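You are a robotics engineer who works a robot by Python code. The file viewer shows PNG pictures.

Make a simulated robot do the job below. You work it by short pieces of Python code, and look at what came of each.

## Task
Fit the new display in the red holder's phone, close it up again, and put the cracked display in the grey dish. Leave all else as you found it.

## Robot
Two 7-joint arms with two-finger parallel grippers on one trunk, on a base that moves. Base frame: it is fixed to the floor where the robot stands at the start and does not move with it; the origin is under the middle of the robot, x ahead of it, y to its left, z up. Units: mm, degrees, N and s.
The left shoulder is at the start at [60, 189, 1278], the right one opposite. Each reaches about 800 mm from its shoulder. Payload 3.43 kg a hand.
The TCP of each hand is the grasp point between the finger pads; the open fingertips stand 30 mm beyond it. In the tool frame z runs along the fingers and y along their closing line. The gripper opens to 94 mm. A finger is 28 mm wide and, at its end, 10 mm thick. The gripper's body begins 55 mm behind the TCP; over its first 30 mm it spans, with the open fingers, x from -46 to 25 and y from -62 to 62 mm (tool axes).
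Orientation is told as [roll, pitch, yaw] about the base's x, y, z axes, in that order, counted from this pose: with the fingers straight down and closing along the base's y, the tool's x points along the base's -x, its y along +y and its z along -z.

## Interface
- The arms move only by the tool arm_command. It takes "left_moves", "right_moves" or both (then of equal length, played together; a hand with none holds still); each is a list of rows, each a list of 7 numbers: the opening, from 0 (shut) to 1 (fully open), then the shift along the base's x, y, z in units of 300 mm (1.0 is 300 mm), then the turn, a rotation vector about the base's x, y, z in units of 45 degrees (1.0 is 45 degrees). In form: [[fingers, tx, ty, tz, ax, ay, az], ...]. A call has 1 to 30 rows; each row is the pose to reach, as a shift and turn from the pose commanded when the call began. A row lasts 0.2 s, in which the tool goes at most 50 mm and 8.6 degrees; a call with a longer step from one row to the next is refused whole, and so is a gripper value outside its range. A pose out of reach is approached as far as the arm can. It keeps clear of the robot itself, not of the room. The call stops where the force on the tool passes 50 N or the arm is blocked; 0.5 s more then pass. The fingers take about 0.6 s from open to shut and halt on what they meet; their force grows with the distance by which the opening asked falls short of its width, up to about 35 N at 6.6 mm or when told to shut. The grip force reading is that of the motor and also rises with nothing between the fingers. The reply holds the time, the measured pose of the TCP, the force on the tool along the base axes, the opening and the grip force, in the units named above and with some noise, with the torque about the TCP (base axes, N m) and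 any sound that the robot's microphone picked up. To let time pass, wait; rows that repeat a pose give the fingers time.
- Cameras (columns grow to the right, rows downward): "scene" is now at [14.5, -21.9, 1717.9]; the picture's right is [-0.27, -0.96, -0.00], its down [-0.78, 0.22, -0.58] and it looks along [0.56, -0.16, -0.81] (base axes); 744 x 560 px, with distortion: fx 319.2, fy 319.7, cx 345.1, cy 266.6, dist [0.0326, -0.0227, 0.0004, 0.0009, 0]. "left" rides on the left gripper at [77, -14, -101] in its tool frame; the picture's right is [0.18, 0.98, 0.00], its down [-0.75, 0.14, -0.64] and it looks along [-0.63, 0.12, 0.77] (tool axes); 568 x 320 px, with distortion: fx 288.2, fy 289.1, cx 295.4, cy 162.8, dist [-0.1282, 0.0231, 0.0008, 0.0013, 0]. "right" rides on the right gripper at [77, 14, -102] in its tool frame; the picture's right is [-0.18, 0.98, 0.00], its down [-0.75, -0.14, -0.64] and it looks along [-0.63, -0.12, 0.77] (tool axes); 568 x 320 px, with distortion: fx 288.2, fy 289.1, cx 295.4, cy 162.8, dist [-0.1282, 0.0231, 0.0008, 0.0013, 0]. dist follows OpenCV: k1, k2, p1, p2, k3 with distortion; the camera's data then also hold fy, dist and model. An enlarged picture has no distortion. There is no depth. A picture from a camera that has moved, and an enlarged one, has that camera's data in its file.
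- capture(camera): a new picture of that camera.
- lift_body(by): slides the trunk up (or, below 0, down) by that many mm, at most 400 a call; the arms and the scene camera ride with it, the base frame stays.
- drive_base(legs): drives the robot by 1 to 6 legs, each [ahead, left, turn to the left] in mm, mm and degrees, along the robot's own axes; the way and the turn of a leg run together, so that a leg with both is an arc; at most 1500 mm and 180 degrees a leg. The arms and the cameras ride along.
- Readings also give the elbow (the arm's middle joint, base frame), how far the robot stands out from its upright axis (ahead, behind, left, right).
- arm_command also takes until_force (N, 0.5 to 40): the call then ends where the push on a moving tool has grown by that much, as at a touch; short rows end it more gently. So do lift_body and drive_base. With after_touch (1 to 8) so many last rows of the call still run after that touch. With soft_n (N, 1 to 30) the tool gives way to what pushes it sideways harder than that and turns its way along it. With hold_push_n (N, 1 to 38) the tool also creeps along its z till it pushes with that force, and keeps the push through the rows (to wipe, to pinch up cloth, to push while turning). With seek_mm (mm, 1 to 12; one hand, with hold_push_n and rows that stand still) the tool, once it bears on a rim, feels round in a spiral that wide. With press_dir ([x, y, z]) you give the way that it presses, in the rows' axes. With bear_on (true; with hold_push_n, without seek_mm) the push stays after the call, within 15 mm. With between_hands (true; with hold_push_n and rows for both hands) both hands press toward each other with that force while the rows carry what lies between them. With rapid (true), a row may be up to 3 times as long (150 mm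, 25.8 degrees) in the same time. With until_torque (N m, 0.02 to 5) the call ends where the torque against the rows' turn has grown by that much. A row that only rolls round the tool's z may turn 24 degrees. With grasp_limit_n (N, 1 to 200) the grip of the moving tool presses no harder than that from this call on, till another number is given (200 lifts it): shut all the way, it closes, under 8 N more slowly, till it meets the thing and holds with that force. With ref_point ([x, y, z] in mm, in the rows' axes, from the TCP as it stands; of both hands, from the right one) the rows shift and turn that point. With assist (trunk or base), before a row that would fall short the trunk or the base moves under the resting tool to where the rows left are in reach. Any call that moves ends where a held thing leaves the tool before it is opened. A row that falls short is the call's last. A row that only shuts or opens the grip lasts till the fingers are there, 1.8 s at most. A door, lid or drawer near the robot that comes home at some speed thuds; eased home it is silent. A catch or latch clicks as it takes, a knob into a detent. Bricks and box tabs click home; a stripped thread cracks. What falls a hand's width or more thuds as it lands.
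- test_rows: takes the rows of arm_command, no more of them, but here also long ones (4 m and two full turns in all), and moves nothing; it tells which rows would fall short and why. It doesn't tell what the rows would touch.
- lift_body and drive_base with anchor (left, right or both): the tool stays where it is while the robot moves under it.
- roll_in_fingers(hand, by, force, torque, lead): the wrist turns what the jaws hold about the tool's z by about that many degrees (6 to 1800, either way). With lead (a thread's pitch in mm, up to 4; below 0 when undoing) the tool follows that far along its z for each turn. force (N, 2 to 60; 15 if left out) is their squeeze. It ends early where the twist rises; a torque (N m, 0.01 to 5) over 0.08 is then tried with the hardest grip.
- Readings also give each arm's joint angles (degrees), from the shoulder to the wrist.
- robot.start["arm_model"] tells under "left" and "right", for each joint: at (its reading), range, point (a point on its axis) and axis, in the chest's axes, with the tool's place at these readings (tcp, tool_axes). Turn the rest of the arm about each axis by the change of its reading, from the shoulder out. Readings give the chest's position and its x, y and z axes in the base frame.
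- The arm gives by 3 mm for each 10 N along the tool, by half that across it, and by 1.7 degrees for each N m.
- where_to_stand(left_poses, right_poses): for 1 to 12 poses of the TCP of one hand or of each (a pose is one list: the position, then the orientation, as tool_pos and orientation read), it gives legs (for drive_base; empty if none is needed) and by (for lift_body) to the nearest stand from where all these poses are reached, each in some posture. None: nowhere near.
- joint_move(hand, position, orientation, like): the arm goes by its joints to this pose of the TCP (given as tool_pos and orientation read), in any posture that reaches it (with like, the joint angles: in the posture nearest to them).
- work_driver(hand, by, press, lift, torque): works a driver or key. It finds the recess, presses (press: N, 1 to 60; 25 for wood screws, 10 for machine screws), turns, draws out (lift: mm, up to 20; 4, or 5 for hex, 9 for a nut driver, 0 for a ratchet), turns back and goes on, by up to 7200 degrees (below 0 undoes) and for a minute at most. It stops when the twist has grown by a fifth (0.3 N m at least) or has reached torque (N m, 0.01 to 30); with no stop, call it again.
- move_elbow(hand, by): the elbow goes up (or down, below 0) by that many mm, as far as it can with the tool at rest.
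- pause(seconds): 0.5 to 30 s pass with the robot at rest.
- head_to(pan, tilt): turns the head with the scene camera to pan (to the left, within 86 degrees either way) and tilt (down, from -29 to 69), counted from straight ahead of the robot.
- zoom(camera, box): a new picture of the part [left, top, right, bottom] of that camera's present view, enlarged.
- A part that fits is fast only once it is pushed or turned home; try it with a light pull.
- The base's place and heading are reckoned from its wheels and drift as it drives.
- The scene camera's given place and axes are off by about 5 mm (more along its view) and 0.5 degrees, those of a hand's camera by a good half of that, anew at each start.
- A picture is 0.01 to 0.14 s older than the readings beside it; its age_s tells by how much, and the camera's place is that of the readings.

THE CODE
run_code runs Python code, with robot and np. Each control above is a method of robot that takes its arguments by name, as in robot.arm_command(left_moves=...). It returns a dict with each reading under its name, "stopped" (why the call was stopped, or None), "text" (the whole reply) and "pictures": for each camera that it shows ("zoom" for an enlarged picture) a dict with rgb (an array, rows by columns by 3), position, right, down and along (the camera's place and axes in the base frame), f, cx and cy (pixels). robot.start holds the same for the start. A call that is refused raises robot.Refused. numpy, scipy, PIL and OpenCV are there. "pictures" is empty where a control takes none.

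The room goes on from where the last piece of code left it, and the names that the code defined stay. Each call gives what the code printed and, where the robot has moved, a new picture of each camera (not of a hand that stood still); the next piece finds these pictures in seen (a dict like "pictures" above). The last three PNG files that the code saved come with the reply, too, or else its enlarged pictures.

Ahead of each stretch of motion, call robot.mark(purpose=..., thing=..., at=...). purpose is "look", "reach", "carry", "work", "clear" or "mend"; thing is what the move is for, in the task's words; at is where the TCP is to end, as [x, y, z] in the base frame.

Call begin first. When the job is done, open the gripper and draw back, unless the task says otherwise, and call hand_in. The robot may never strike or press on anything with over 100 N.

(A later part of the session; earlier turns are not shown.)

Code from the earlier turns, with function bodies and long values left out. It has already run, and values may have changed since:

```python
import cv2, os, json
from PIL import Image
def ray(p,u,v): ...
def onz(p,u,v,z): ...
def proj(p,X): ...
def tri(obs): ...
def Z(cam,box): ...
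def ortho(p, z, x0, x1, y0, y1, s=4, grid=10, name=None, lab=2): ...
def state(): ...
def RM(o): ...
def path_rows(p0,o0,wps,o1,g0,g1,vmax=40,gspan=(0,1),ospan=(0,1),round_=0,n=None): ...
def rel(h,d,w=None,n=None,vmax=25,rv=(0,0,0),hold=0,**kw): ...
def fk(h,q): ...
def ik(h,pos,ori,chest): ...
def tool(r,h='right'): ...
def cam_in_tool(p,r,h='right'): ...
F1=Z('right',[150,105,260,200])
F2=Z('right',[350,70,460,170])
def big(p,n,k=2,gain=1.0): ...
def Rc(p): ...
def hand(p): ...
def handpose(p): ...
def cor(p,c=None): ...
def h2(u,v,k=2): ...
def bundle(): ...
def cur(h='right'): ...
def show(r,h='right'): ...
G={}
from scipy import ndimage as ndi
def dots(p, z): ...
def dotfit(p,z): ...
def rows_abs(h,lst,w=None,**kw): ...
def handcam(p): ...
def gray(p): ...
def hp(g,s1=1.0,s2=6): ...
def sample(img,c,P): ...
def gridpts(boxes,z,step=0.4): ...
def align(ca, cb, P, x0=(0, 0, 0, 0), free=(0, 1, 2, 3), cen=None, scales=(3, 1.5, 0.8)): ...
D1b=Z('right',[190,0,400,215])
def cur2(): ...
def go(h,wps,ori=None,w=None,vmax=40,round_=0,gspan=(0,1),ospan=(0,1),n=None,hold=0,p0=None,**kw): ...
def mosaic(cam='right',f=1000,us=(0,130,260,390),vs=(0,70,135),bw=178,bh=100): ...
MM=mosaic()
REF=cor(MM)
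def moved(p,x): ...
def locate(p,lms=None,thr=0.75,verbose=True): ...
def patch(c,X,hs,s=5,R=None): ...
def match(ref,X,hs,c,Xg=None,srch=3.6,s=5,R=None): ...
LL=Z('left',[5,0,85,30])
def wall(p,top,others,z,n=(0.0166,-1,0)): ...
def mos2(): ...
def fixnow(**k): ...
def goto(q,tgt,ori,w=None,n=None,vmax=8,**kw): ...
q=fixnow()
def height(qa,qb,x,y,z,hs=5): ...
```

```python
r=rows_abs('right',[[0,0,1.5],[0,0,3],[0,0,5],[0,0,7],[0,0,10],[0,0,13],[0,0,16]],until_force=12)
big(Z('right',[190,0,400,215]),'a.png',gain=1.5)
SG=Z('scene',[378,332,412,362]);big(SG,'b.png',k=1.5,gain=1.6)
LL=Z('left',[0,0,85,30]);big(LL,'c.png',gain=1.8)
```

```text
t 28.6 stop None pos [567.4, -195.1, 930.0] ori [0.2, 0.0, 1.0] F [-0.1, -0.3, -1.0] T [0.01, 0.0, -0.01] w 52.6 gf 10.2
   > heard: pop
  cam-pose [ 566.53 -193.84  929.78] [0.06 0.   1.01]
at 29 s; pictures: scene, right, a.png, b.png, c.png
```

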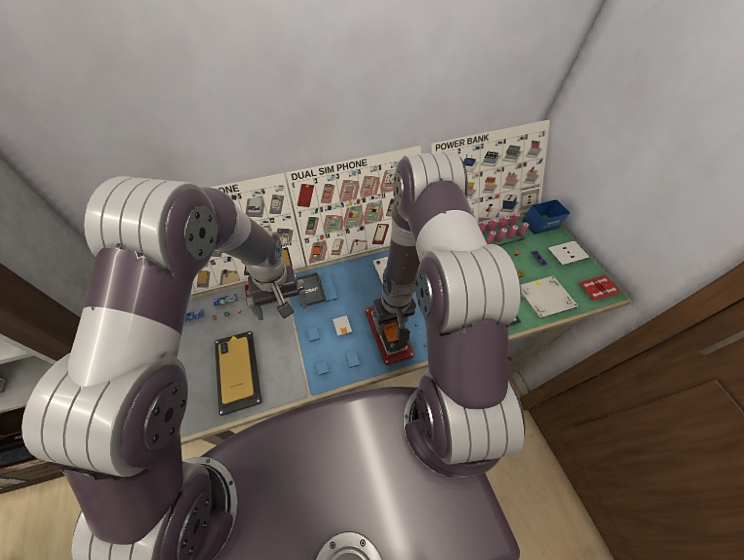

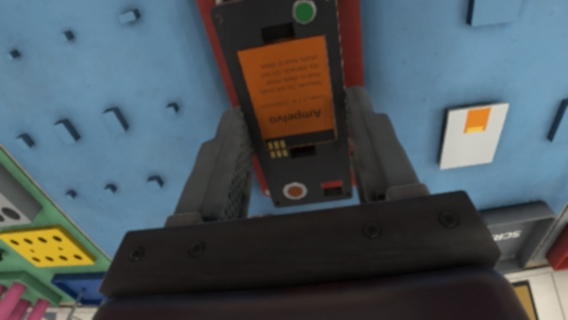

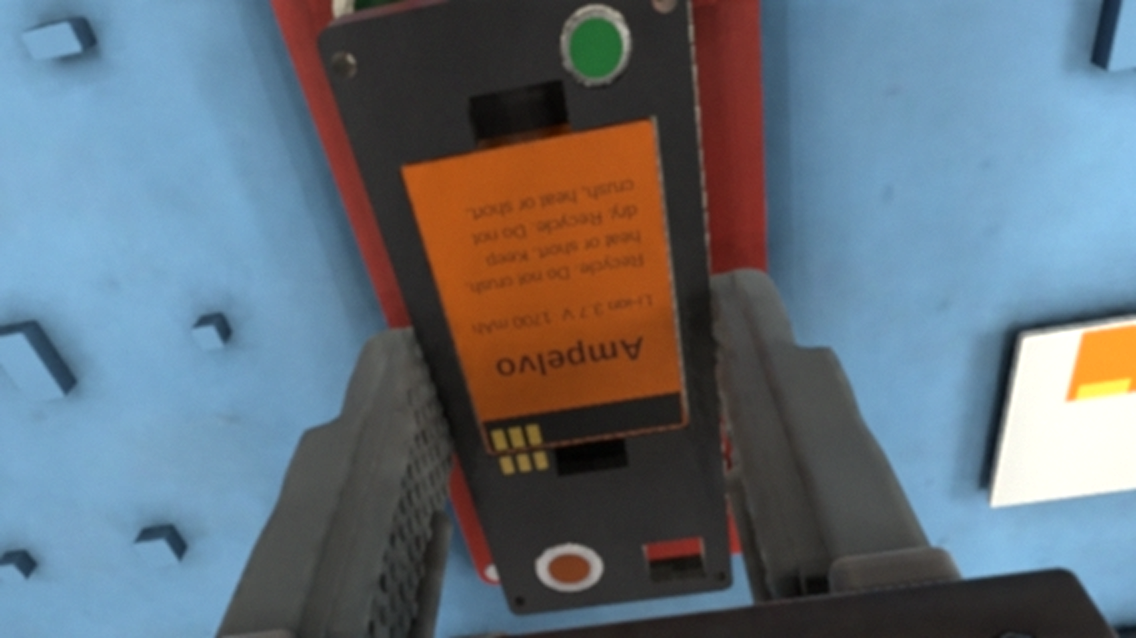

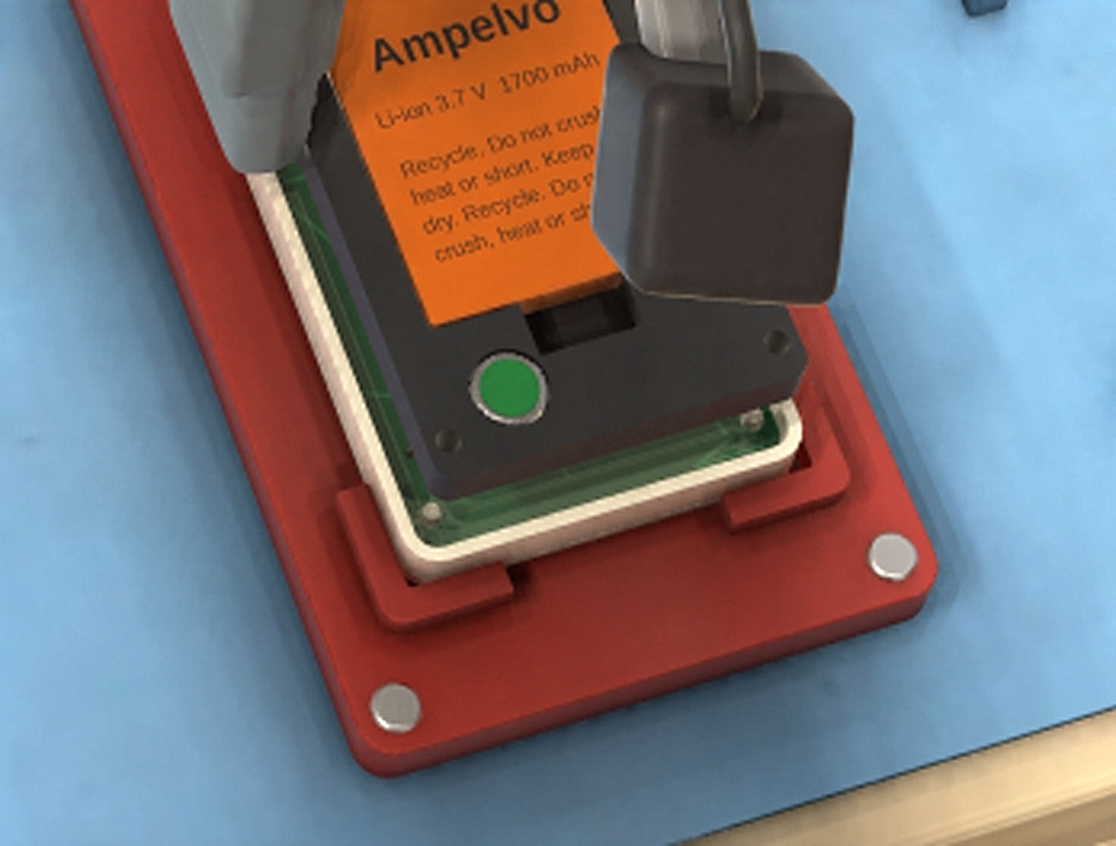

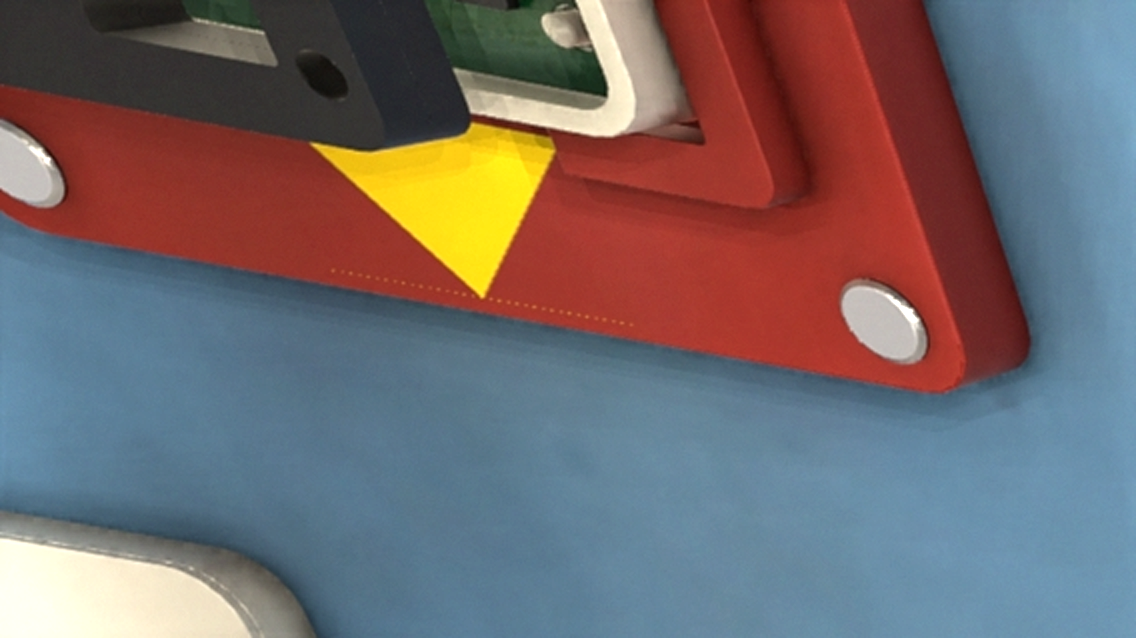

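```python
qmid_up=fixnow()
robot.mark(purpose='carry',thing="phone's inner frame with the battery",at=[753,-188,895])
r=go('right',[[569,-195,942],[753,-188,942],[753,-188,902]],ori=[0,0,0.9],round_=[15,30],vmax=40)
r=rows_abs('right',[[0,0,-2*k] for k in range(1,8)],until_force=3)
Emid=Z('right',[190,0,400,215]);big(Emid,'a.png',gain=1.4)
SK=Z('scene',[364,302,414,366]);big(SK,'b.png',gain=1.4)
```

```text
fix [ 567.78 -194.87  929.62] [ 0.14 -0.11  0.9 ] corr [ 1.25 -1.04 -0.16  0.08 -0.12 -0.11] marks [1, 2, 3, 4, 6, 7, 8, 9, 15, 16, 18, 19] rms mm 0.04
t 31.2 stop None pos [752.2, -188.7, 901.8] ori [-0.4, 0.2, 1.0] F [0.6, -0.3, -0.7] T [0.0, -0.02, 0.02] w 52.6 gf 10.6
  cam-pose [ 753.71 -187.61  899.43] [-0.37  0.12  0.93]
t 32.6 stop stopped in row 4 (right hand): the force on the tool changed by as much as was asked; the commanded pose now lies on the row's line, as far along as the tool got pos [751.0, -188.9, 895.8] ori [-0.2, 0.2, 0.9] F [-0.3, 0.2, 0.4] T [0.03, -0.05, 0.05] w 52.6 gf 10.5
   > stopped in row 4 (right hand): the force on the tool changed by as much as was asked; the commanded pose now lies on the row's line, as far along as the tool got
  cam-pose [ 752.27 -188.44  896.2 ] [-0.32  0.21  0.99]
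at 33 s; pictures: scene, right, a.png, b.png
```

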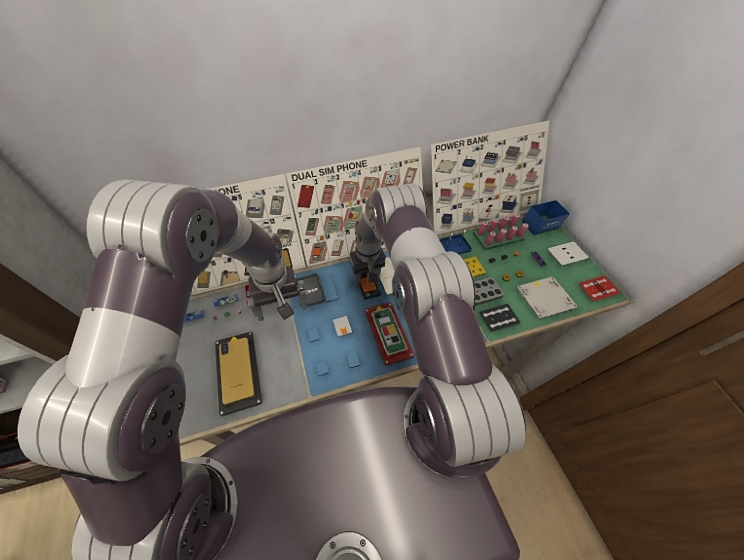

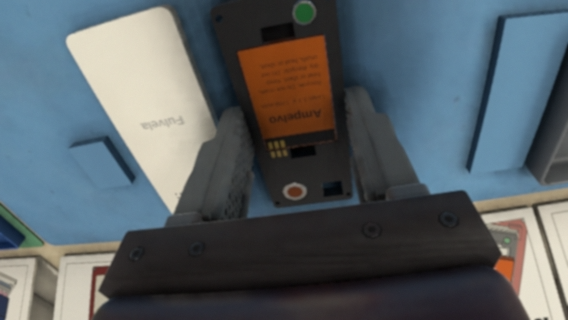

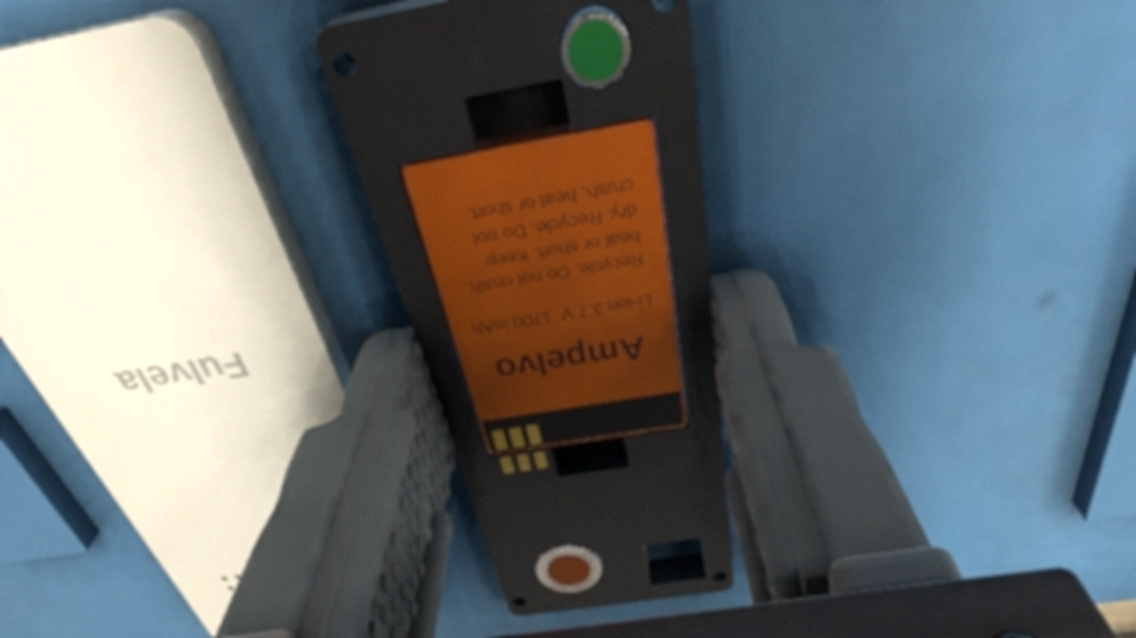

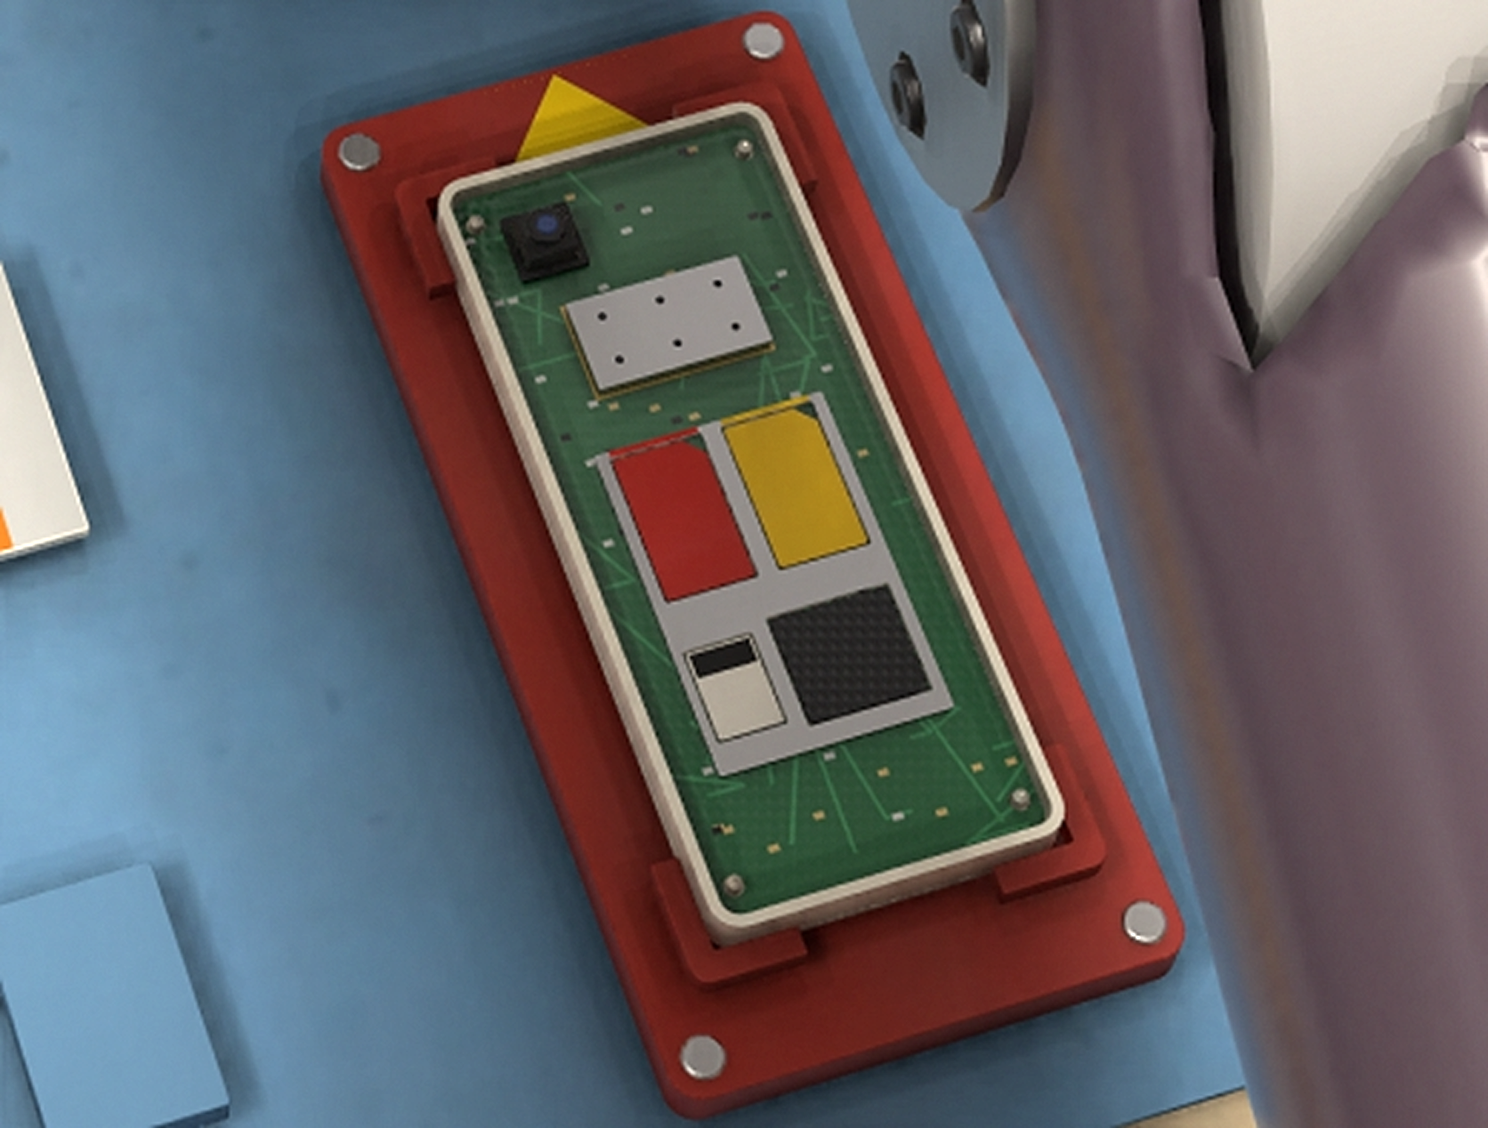

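```python
G['mid_down']=cur2()
# register the scene zoom on the four holder screws
def screws_xyz():
    c=np.array([569.9,-194.9]);a=np.radians(1.05);R=np.array([[np.cos(a),-np.sin(a)],[np.sin(a),np.cos(a)]])
    FL=onz(REF,1389,695,869.5);FR=onz(REF,1067,736,869.5);print(FL,FR,np.linalg.norm(FL-FR))
    return FL,FR
FL,FR=screws_xyz()
px={'FL':h2(360,152),'FR':h2(764,41),'NL':h2(702,1057),'NR':h2(1145,922)}
W={k:onz(SK,*v,869.5) for k,v in px.items()};print(W)
off=((FL+FR)-(W['FL']+W['FR']))/2;print(off,np.linalg.norm(W['FL']-W['FR']))
SKc=dict(SK);SKc['position']=SK['position']+off
ortho(SKc,876.5,495,645,-230,-160,s=8,grid=5,name='a.png');
B3=Z('scene',[340,175,372,200]);big(B3,'b.png',k=1.5,gain=1.2)
B4=Z('scene',[318,180,345,205]);big(B4,'c.png',k=1.5,gain=1.2)
```

```text
[ 648.82 -157.49  869.5 ] [ 649.81 -229.47  869.5 ] 71.98794032167592
{'FL': array([ 644.89, -164.75,  869.5 ]), 'FR': array([ 646.59, -237.83,  869.5 ]), 'NL': array([ 483.35, -167.62,  869.5 ]), 'NR': array([ 484.94, -241.05,  869.5 ])}
[3.58 7.81 0.  ] 73.10014436752151
at 33 s; pictures: a.png, b.png, c.png
```

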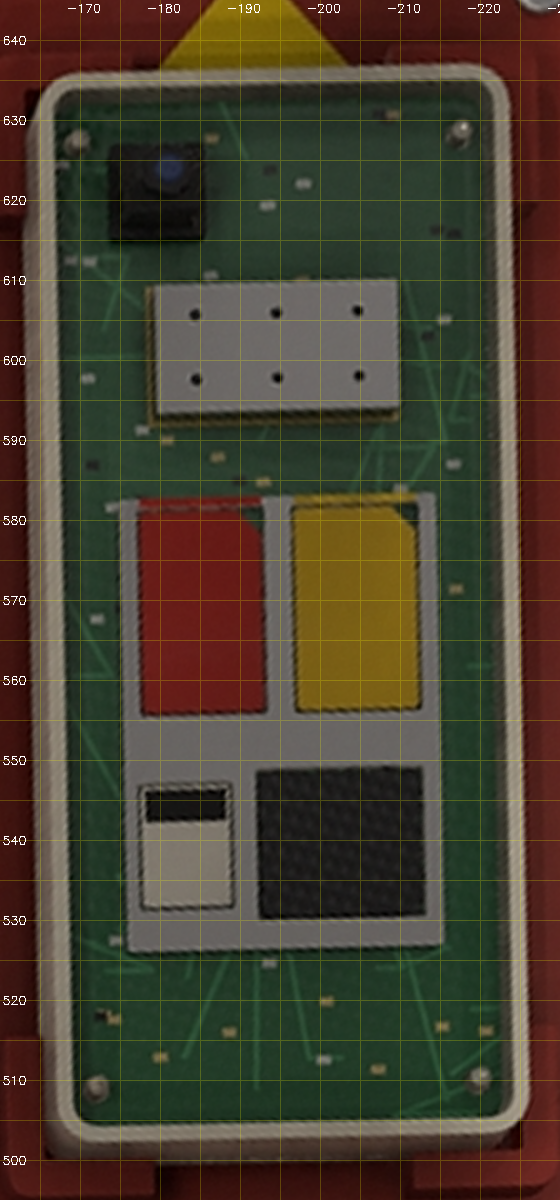

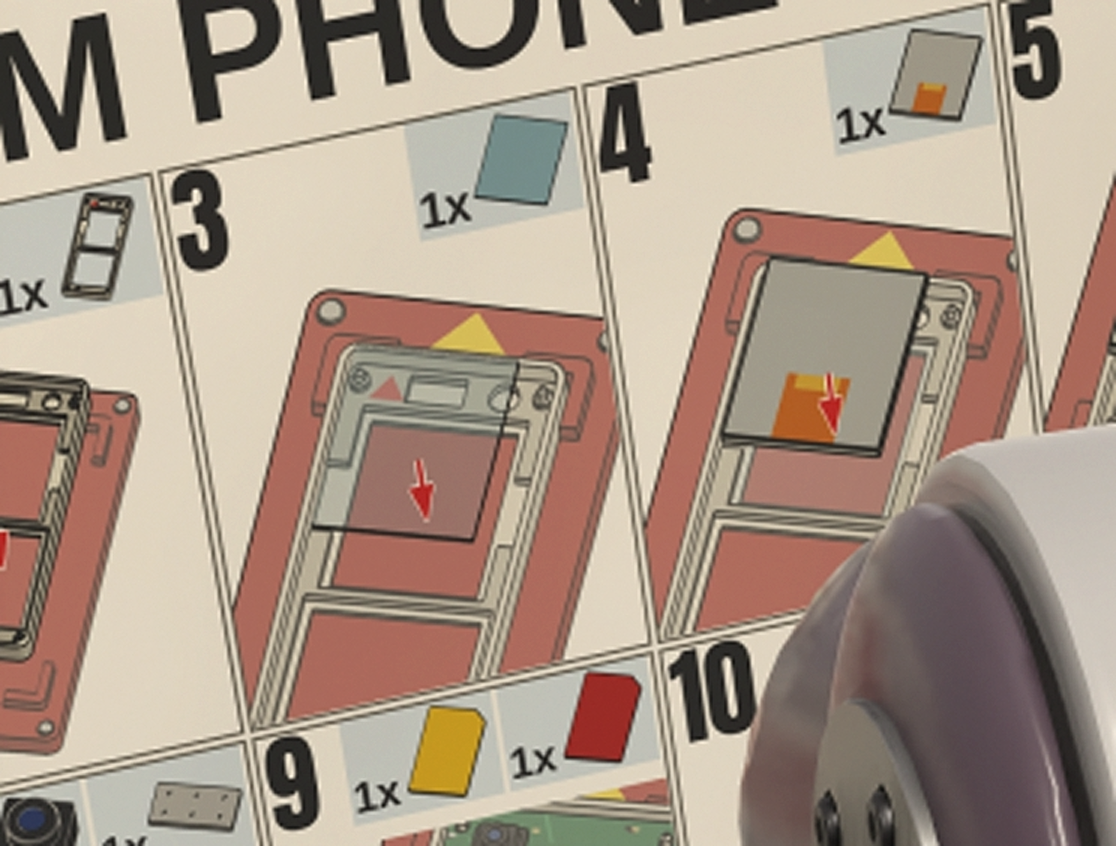

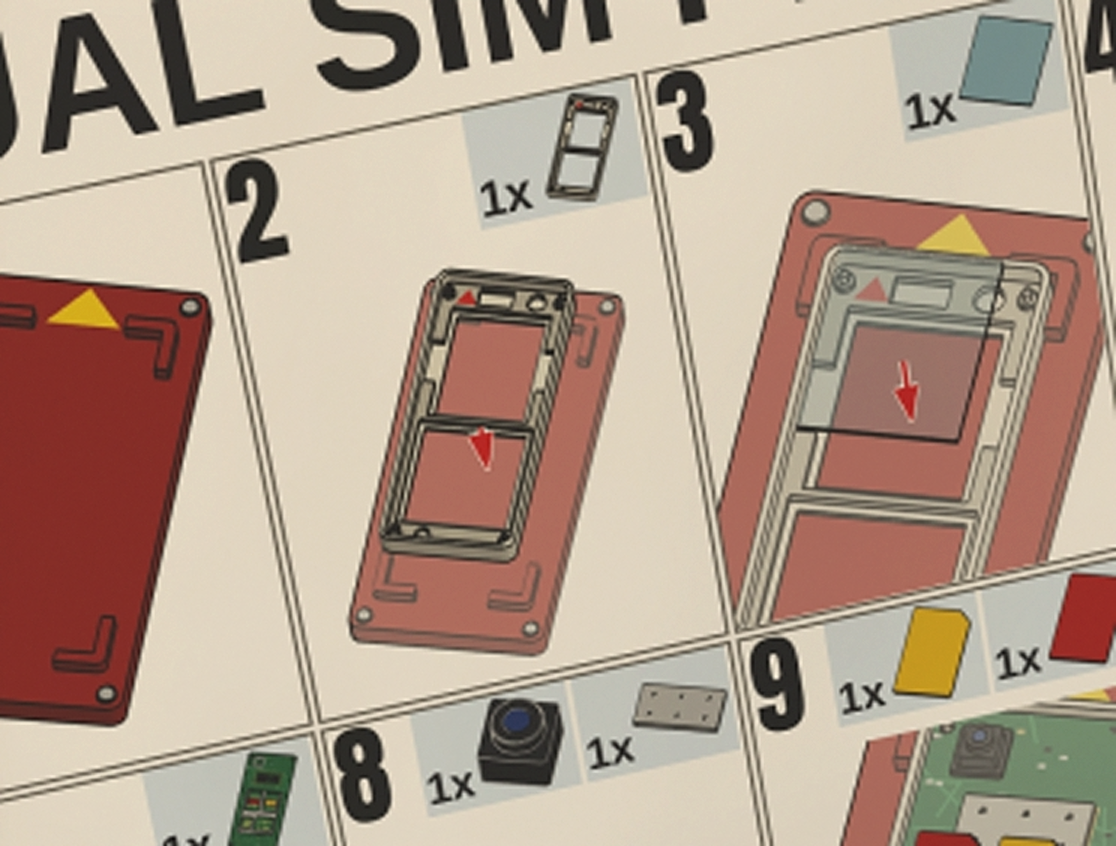

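```python
def sideview(p,xplane,y0,y1,z0,z1,s=20,gain=1.8):
    c=handcam(p);ys=y1-np.arange(int((y1-y0)*s))/s;zs=z1-np.arange(int((z1-z0)*s))/s
    Zz,Y=np.meshgrid(zs,ys,indexing='ij');P=np.c_[np.full(Y.size,xplane),Y.ravel(),Zz.ravel()]
    uv=proj(c,P);im=cv2.remap(p['rgb'],uv[:,0].reshape(Y.shape).astype(np.float32),uv[:,1].reshape(Y.shape).astype(np.float32),cv2.INTER_CUBIC)
    im=np.clip(im*gain,0,255).astype(np.uint8)
    for y in np.arange(np.ceil(y0/2)*2,y1,2):
        u=int((y1-y)*s);cv2.line(im,(u,0),(u,im.shape[0]),(255,255,0),1);cv2.putText(im,'%d'%y,(u+2,12),0,.4,(255,0,0),1)
    for z in np.arange(np.ceil(z0/2)*2,z1,2):
        v=int((z1-z)*s);cv2.line(im,(0,v),(im.shape[1],v),(255,255,0),1);cv2.putText(im,'%d'%z,(2,v-2),0,.4,(255,0,0),1)
    return im
a=sideview(F2,-13.8,42,66,-35,-5);b=sideview(F1,-13.8,-66,-42,-35,-5)
Image.fromarray(np.hstack([a,b])).save('a.png')
LF=Z('left',[140,60,230,150]);big(LF,'b.png',gain=1.8)
SF=Z('scene',[243,296,270,322]);big(SF,'c.png',k=1.5,gain=1.8)
```

```text
at 33 s; pictures: a.png, b.png, c.png
```

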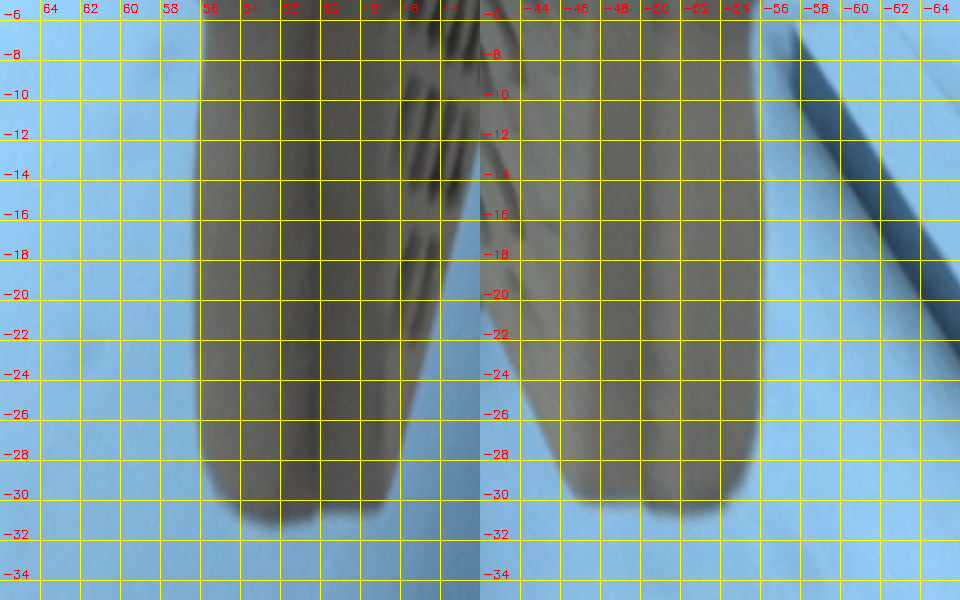

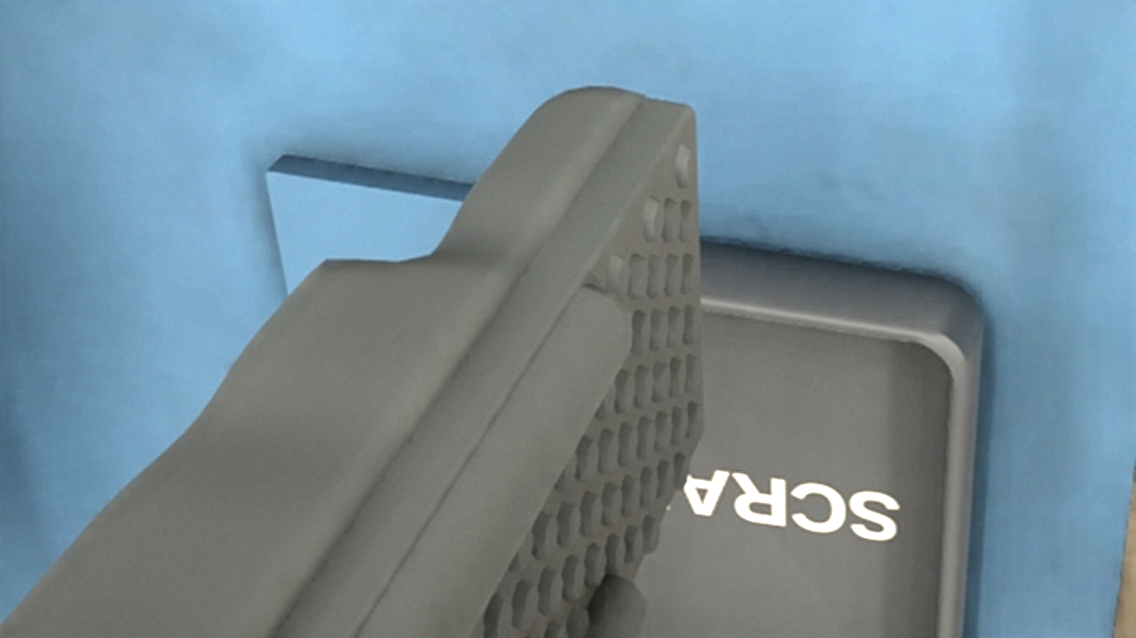

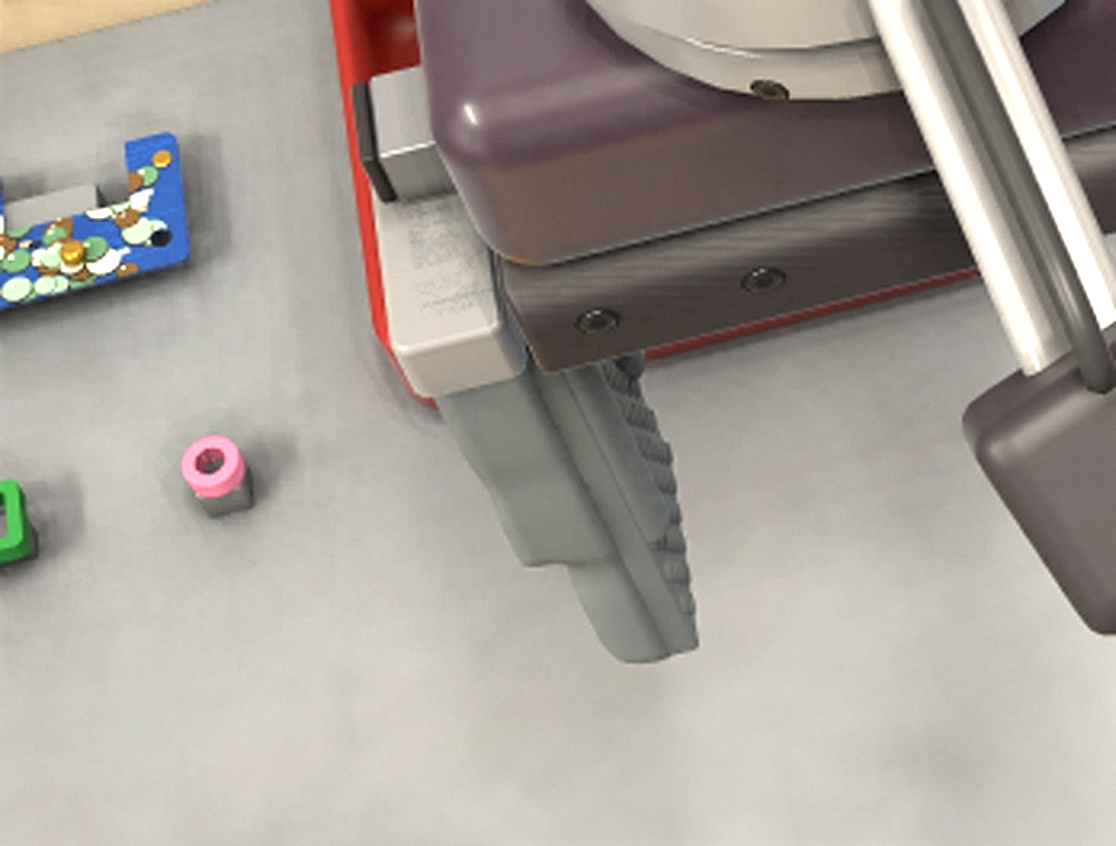

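```python
robot.mark(purpose='clear',thing="phone's inner frame with the battery",at=[752,-188,925])
r=rows_abs('right',[[0,0,0]],w=57.5)
Emid_open=mos2()
robot.mark(purpose='reach',thing="phone's circuit board",at=[556,-195,918])
p,_=cur2()
r=go('right',[[p[0],p[1],940],[556,-195,945],[556,-195,922]],ori=[0,0,91.05],w=66,gspan=(.15,.6),ospan=(.08,.95),round_=[22,18],vmax=30,n=22)
BM=mosaic()
Image.fromarray(cv2.resize(BM['rgb'],None,fx=.7,fy=.7,interpolation=cv2.INTER_AREA)).save('a.png')
```

```text
t 32.9 stop None pos [751.1, -189.3, 895.6] ori [-0.2, 0.2, 0.9] F [-0.3, -0.3, -0.7] T [-0.02, 0.01, -0.01] w 57.4 gf 0.1
  cam-pose [ 752.43 -188.77  896.04] [-0.25  0.24  1.03]
t 37.5 stop None pos [557.2, -194.9, 923.2] ori [0.0, -0.2, 91.0] F [-0.8, 0.2, -1.3] T [-0.02, 0.01, 0.0] w 65.5 gf 0.0
  cam-pose [ 557.73 -195.57  922.1 ] [ 0.06 -0.23 90.93]
at 37 s; pictures: scene, right, a.png
```

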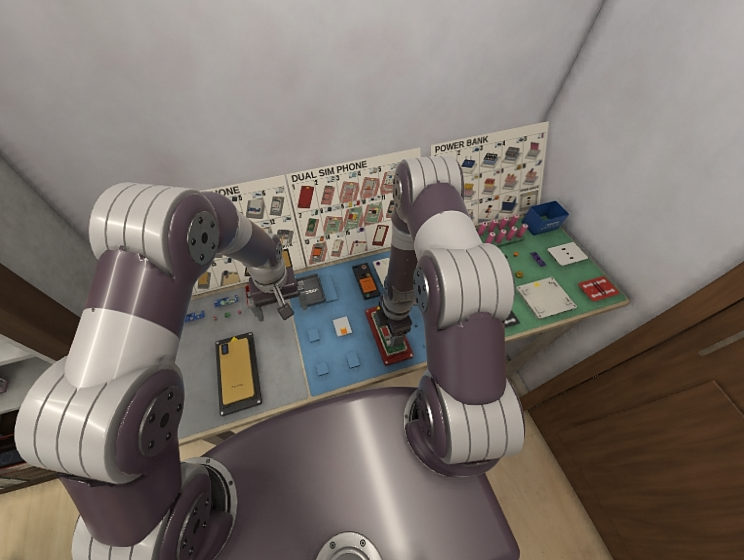

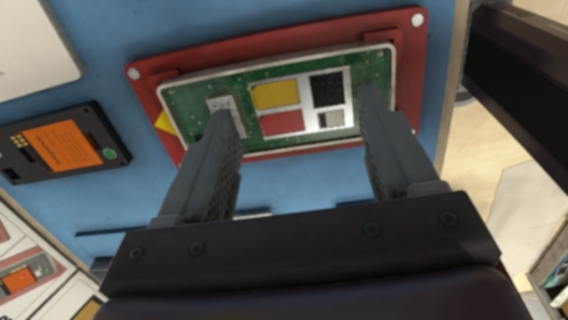

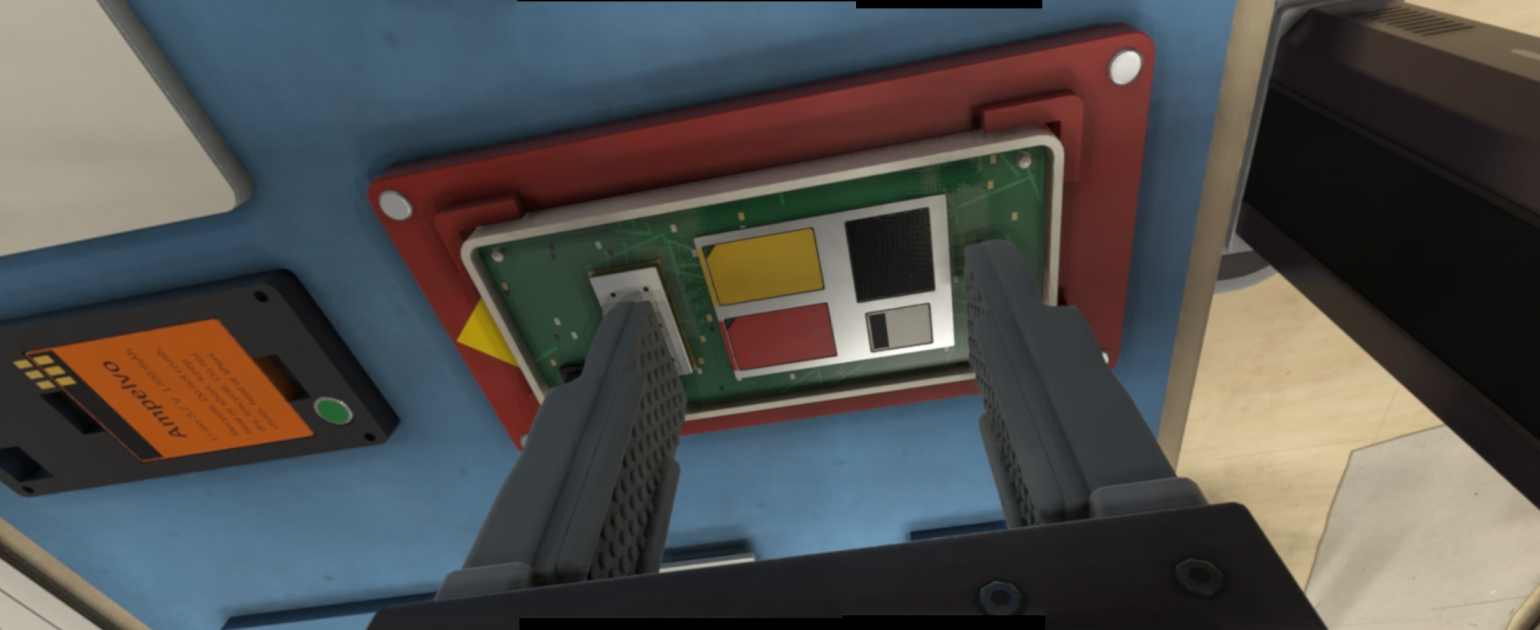

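```python
T1=Z('right',[200,75,285,125]);big(T1,'a.png',gain=1.3)
T2=Z('right',[295,55,385,105]);big(T2,'b.png',gain=1.3)
ortho(cor(BM),876,495,660,-240,-150,s=7,grid=5,name='c.png');
```

```text
at 37 s; pictures: a.png, b.png, c.png
```

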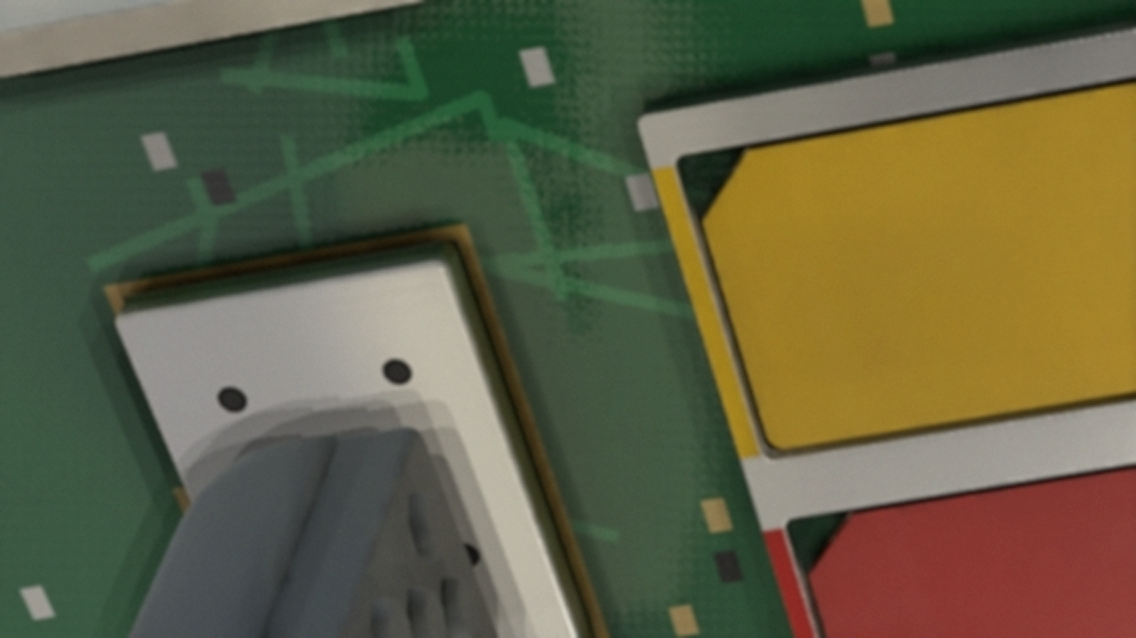

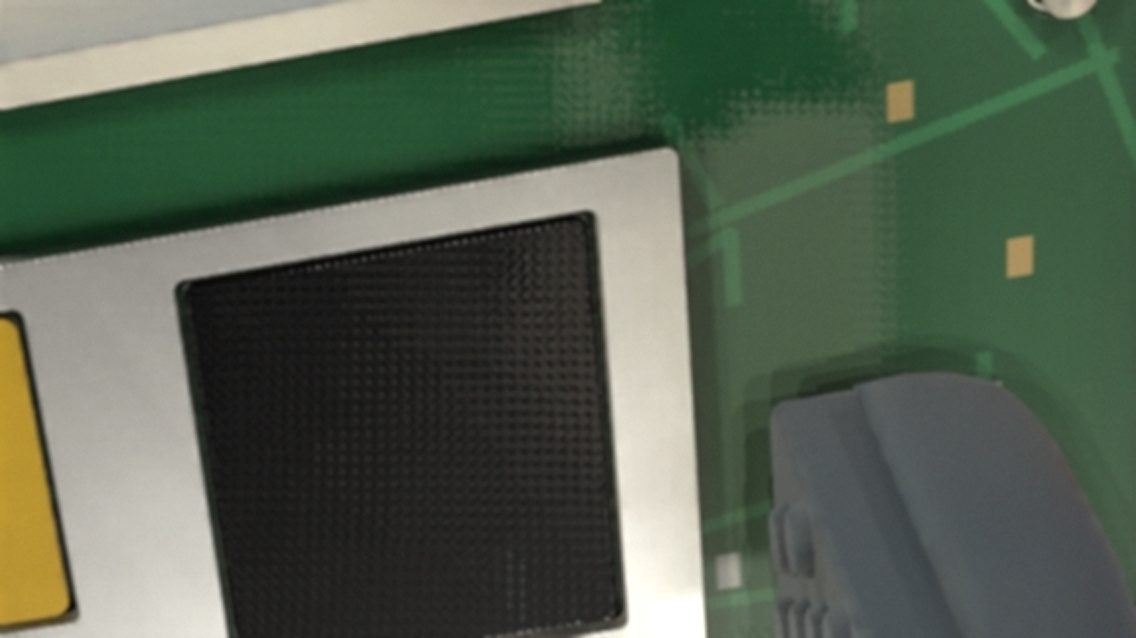

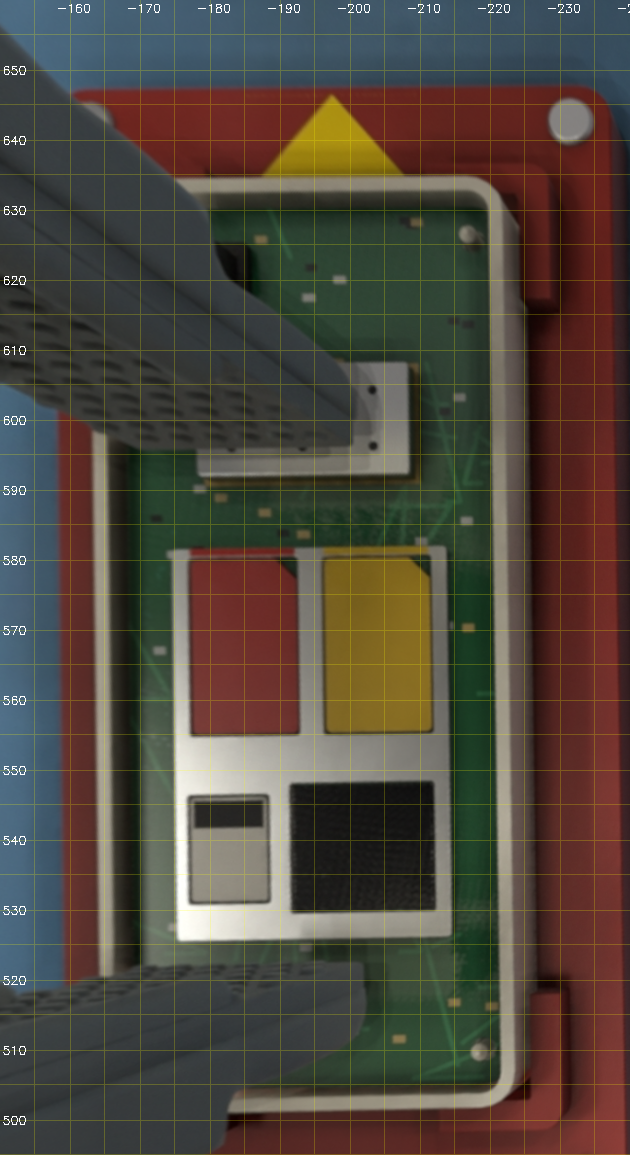

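```python
def edge_profile(c,p0,p1,z,dirn,half=3,n=40):
    # mean colour gradient across a line: returns offset of strongest edge(s)
    p0,p1=np.array(p0,float),np.array(p1,float);dirn=np.array(dirn,float);ts=np.arange(-half,half,0.05)
    L=p0+(p1-p0)*np.linspace(0,1,n)[:,None];P=L[:,None,:]+ts[None,:,None]*dirn
    uv=proj(c,np.c_[P.reshape(-1,2),np.full(P.shape[0]*P.shape[1],z)])
    pr=np.stack([ndi.map_coordinates(c['rgb'][...,k].astype(float),[uv[:,1],uv[:,0]],order=1).reshape(n,-1).mean(0) for k in range(3)],1)
    g=np.linalg.norm(ndi.gaussian_filter1d(pr,2,axis=0,order=1),axis=1)
    from scipy.signal import find_peaks
    pk,_=find_peaks(g,height=g.max()*.25)
    return [(round(float(((p0+p1)/2+ts[i]*dirn)@np.abs(dirn)),2),round(float(g[i]),1)) for i in pk]
hc=handcam(qmid_up);zt=884.0-912.6
for x in(-45,-25,30,50):
    print(x,edge_profile(hc,(x-4,26.7),(x+4,26.7),zt,(0,1)),edge_profile(hc,(x-4,-26.7),(x+4,-26.7),zt,(0,1)))
hc=handcam(D1b);zt=885.3-912.1
for x in(-45,-25,30,50):
    print(x,edge_profile(hc,(x-4,29.2),(x+4,29.2),zt,(0,1)),edge_profile(hc,(x-4,-29.2),(x+4,-29.2),zt,(0,1)))
REF2=cor(BM);k=1/0.7
HOLD2=[(REF2,onz(REF2,u*k,v*k,z),hs) for u,v,z,hs in[(396,205,869.5,5),(1125,67,869.5,5),(462,340,868.7,4),(1070,105,872.7,5),(443,217,872.7,4),(515,205,872.7,4),(986,112,872.7,4),(333,411,867,7),(261,295,867,4),(232,203,864.5,6),(135,385,867,8)]]
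BOARD2=[(REF2,onz(REF2,u*k,v*k,z),hs) for u,v,z,hs in[(706,250,877,4),(820,232,877,4),(850,225,877,4),(825,295,877,4),(858,300,877,4),(930,210,877,4),(875,345,877,4),(730,322,877,3.5),(1014,216,875.6,3),(673,228,875.6,3),(598,245,875.6,3),(557,322,875.6,3)]]
q=locate(BM,HOLD2+BOARD2)
for y in(-182,-204): print('tray far',edge_profile(REF2,(581.5,y-5),(581.5,y+5),877,(1,0),2),'near',edge_profile(REF2,(526,y-5),(526,y+5),877,(1,0),2),'shield',edge_profile(REF2,(591.5,y-3),(591.5,y+3),877.8,(1,0),2))
```

```text
-45 [(25.95, 10.1), (26.45, 9.2)] [(-26.65, 3.4)]
-25 [(26.0, 8.2), (26.55, 7.4)] [(-26.7, 3.2)]
30 [(26.15, 4.4), (26.75, 2.8), (27.75, 1.4)] [(-26.8, 3.2)]
50 [(26.35, 4.5), (28.35, 2.7)] [(-29.1, 3.3), (-26.85, 8.9)]
-45 [(28.55, 9.1)] [(-31.75, 2.9), (-29.35, 8.3)]
-25 [(28.65, 7.3)] [(-31.8, 2.3), (-29.4, 7.1)]
30 [(28.95, 6.5)] [(-31.85, 1.7), (-29.55, 3.6)]
50 [(29.0, 4.6), (31.8, 3.0)] [(-31.8, 1.7), (-29.65, 3.9)]
fix [ 557.73 -195.57  922.11] [ 0.06 -0.23 90.93] corr [ 0. -0.  0. -0.  0.  0.] marks [0, 1, 2, 3, 4, 5, 6, 7, 8, 9, 10, 11, 12, 13, 14, 15, 16, 17, 18, 19, 20, 21, 22] rms mm 0.00
tray far [(580.05, 4.6), (580.55, 4.5), (581.4, 5.4)] near [(525.75, 23.4)] shield [(591.35, 12.9), (591.95, 5.2)]
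tray far [(580.0, 5.3), (580.45, 5.8), (581.7, 8.1)] near [(526.15, 14.7)] shield [(591.65, 14.1)]
at 37 s; pictures: none, as the robot has not moved
```

```python
def mos3(): return mosaic(us=(60,190,320),vs=(0,85),bw=180,bh=101,f=1000)
def fix2(lms=None,**k): return locate(mos3(),HOLD2+BOARD2 if lms is None else lms,**k)
r=goto(BM,[553.0,-195,910.5],[0,0,91.05],w=57,n=4)
q=fix2()
T1=Z('right',[215,90,300,160]);big(T1,'a.png',gain=1.3)
T2=Z('right',[315,70,400,140]);big(T2,'b.png',gain=1.3)
```

```text
t 38.7 stop None pos [552.0, -192.8, 912.2] ori [-0.1, 0.0, 90.9] F [1.0, 0.4, 0.6] T [-0.02, -0.02, 0.01] w 56.6 gf 0.0
  cam-pose [ 552.26 -192.75  911.88] [-0.12  0.04 90.92]
fix [ 552.8  -194.38  910.79] [-0.07  0.07 90.9 ] corr [ 0.54 -1.64 -1.09 -0.04  0.05 -0.03] marks [0, 1, 2, 3, 4, 5, 6, 7, 11, 12, 13, 14, 15, 16, 17, 18, 19, 20, 21, 22] rms mm 0.03
at 39 s; pictures: scene, right, a.png, b.png
```

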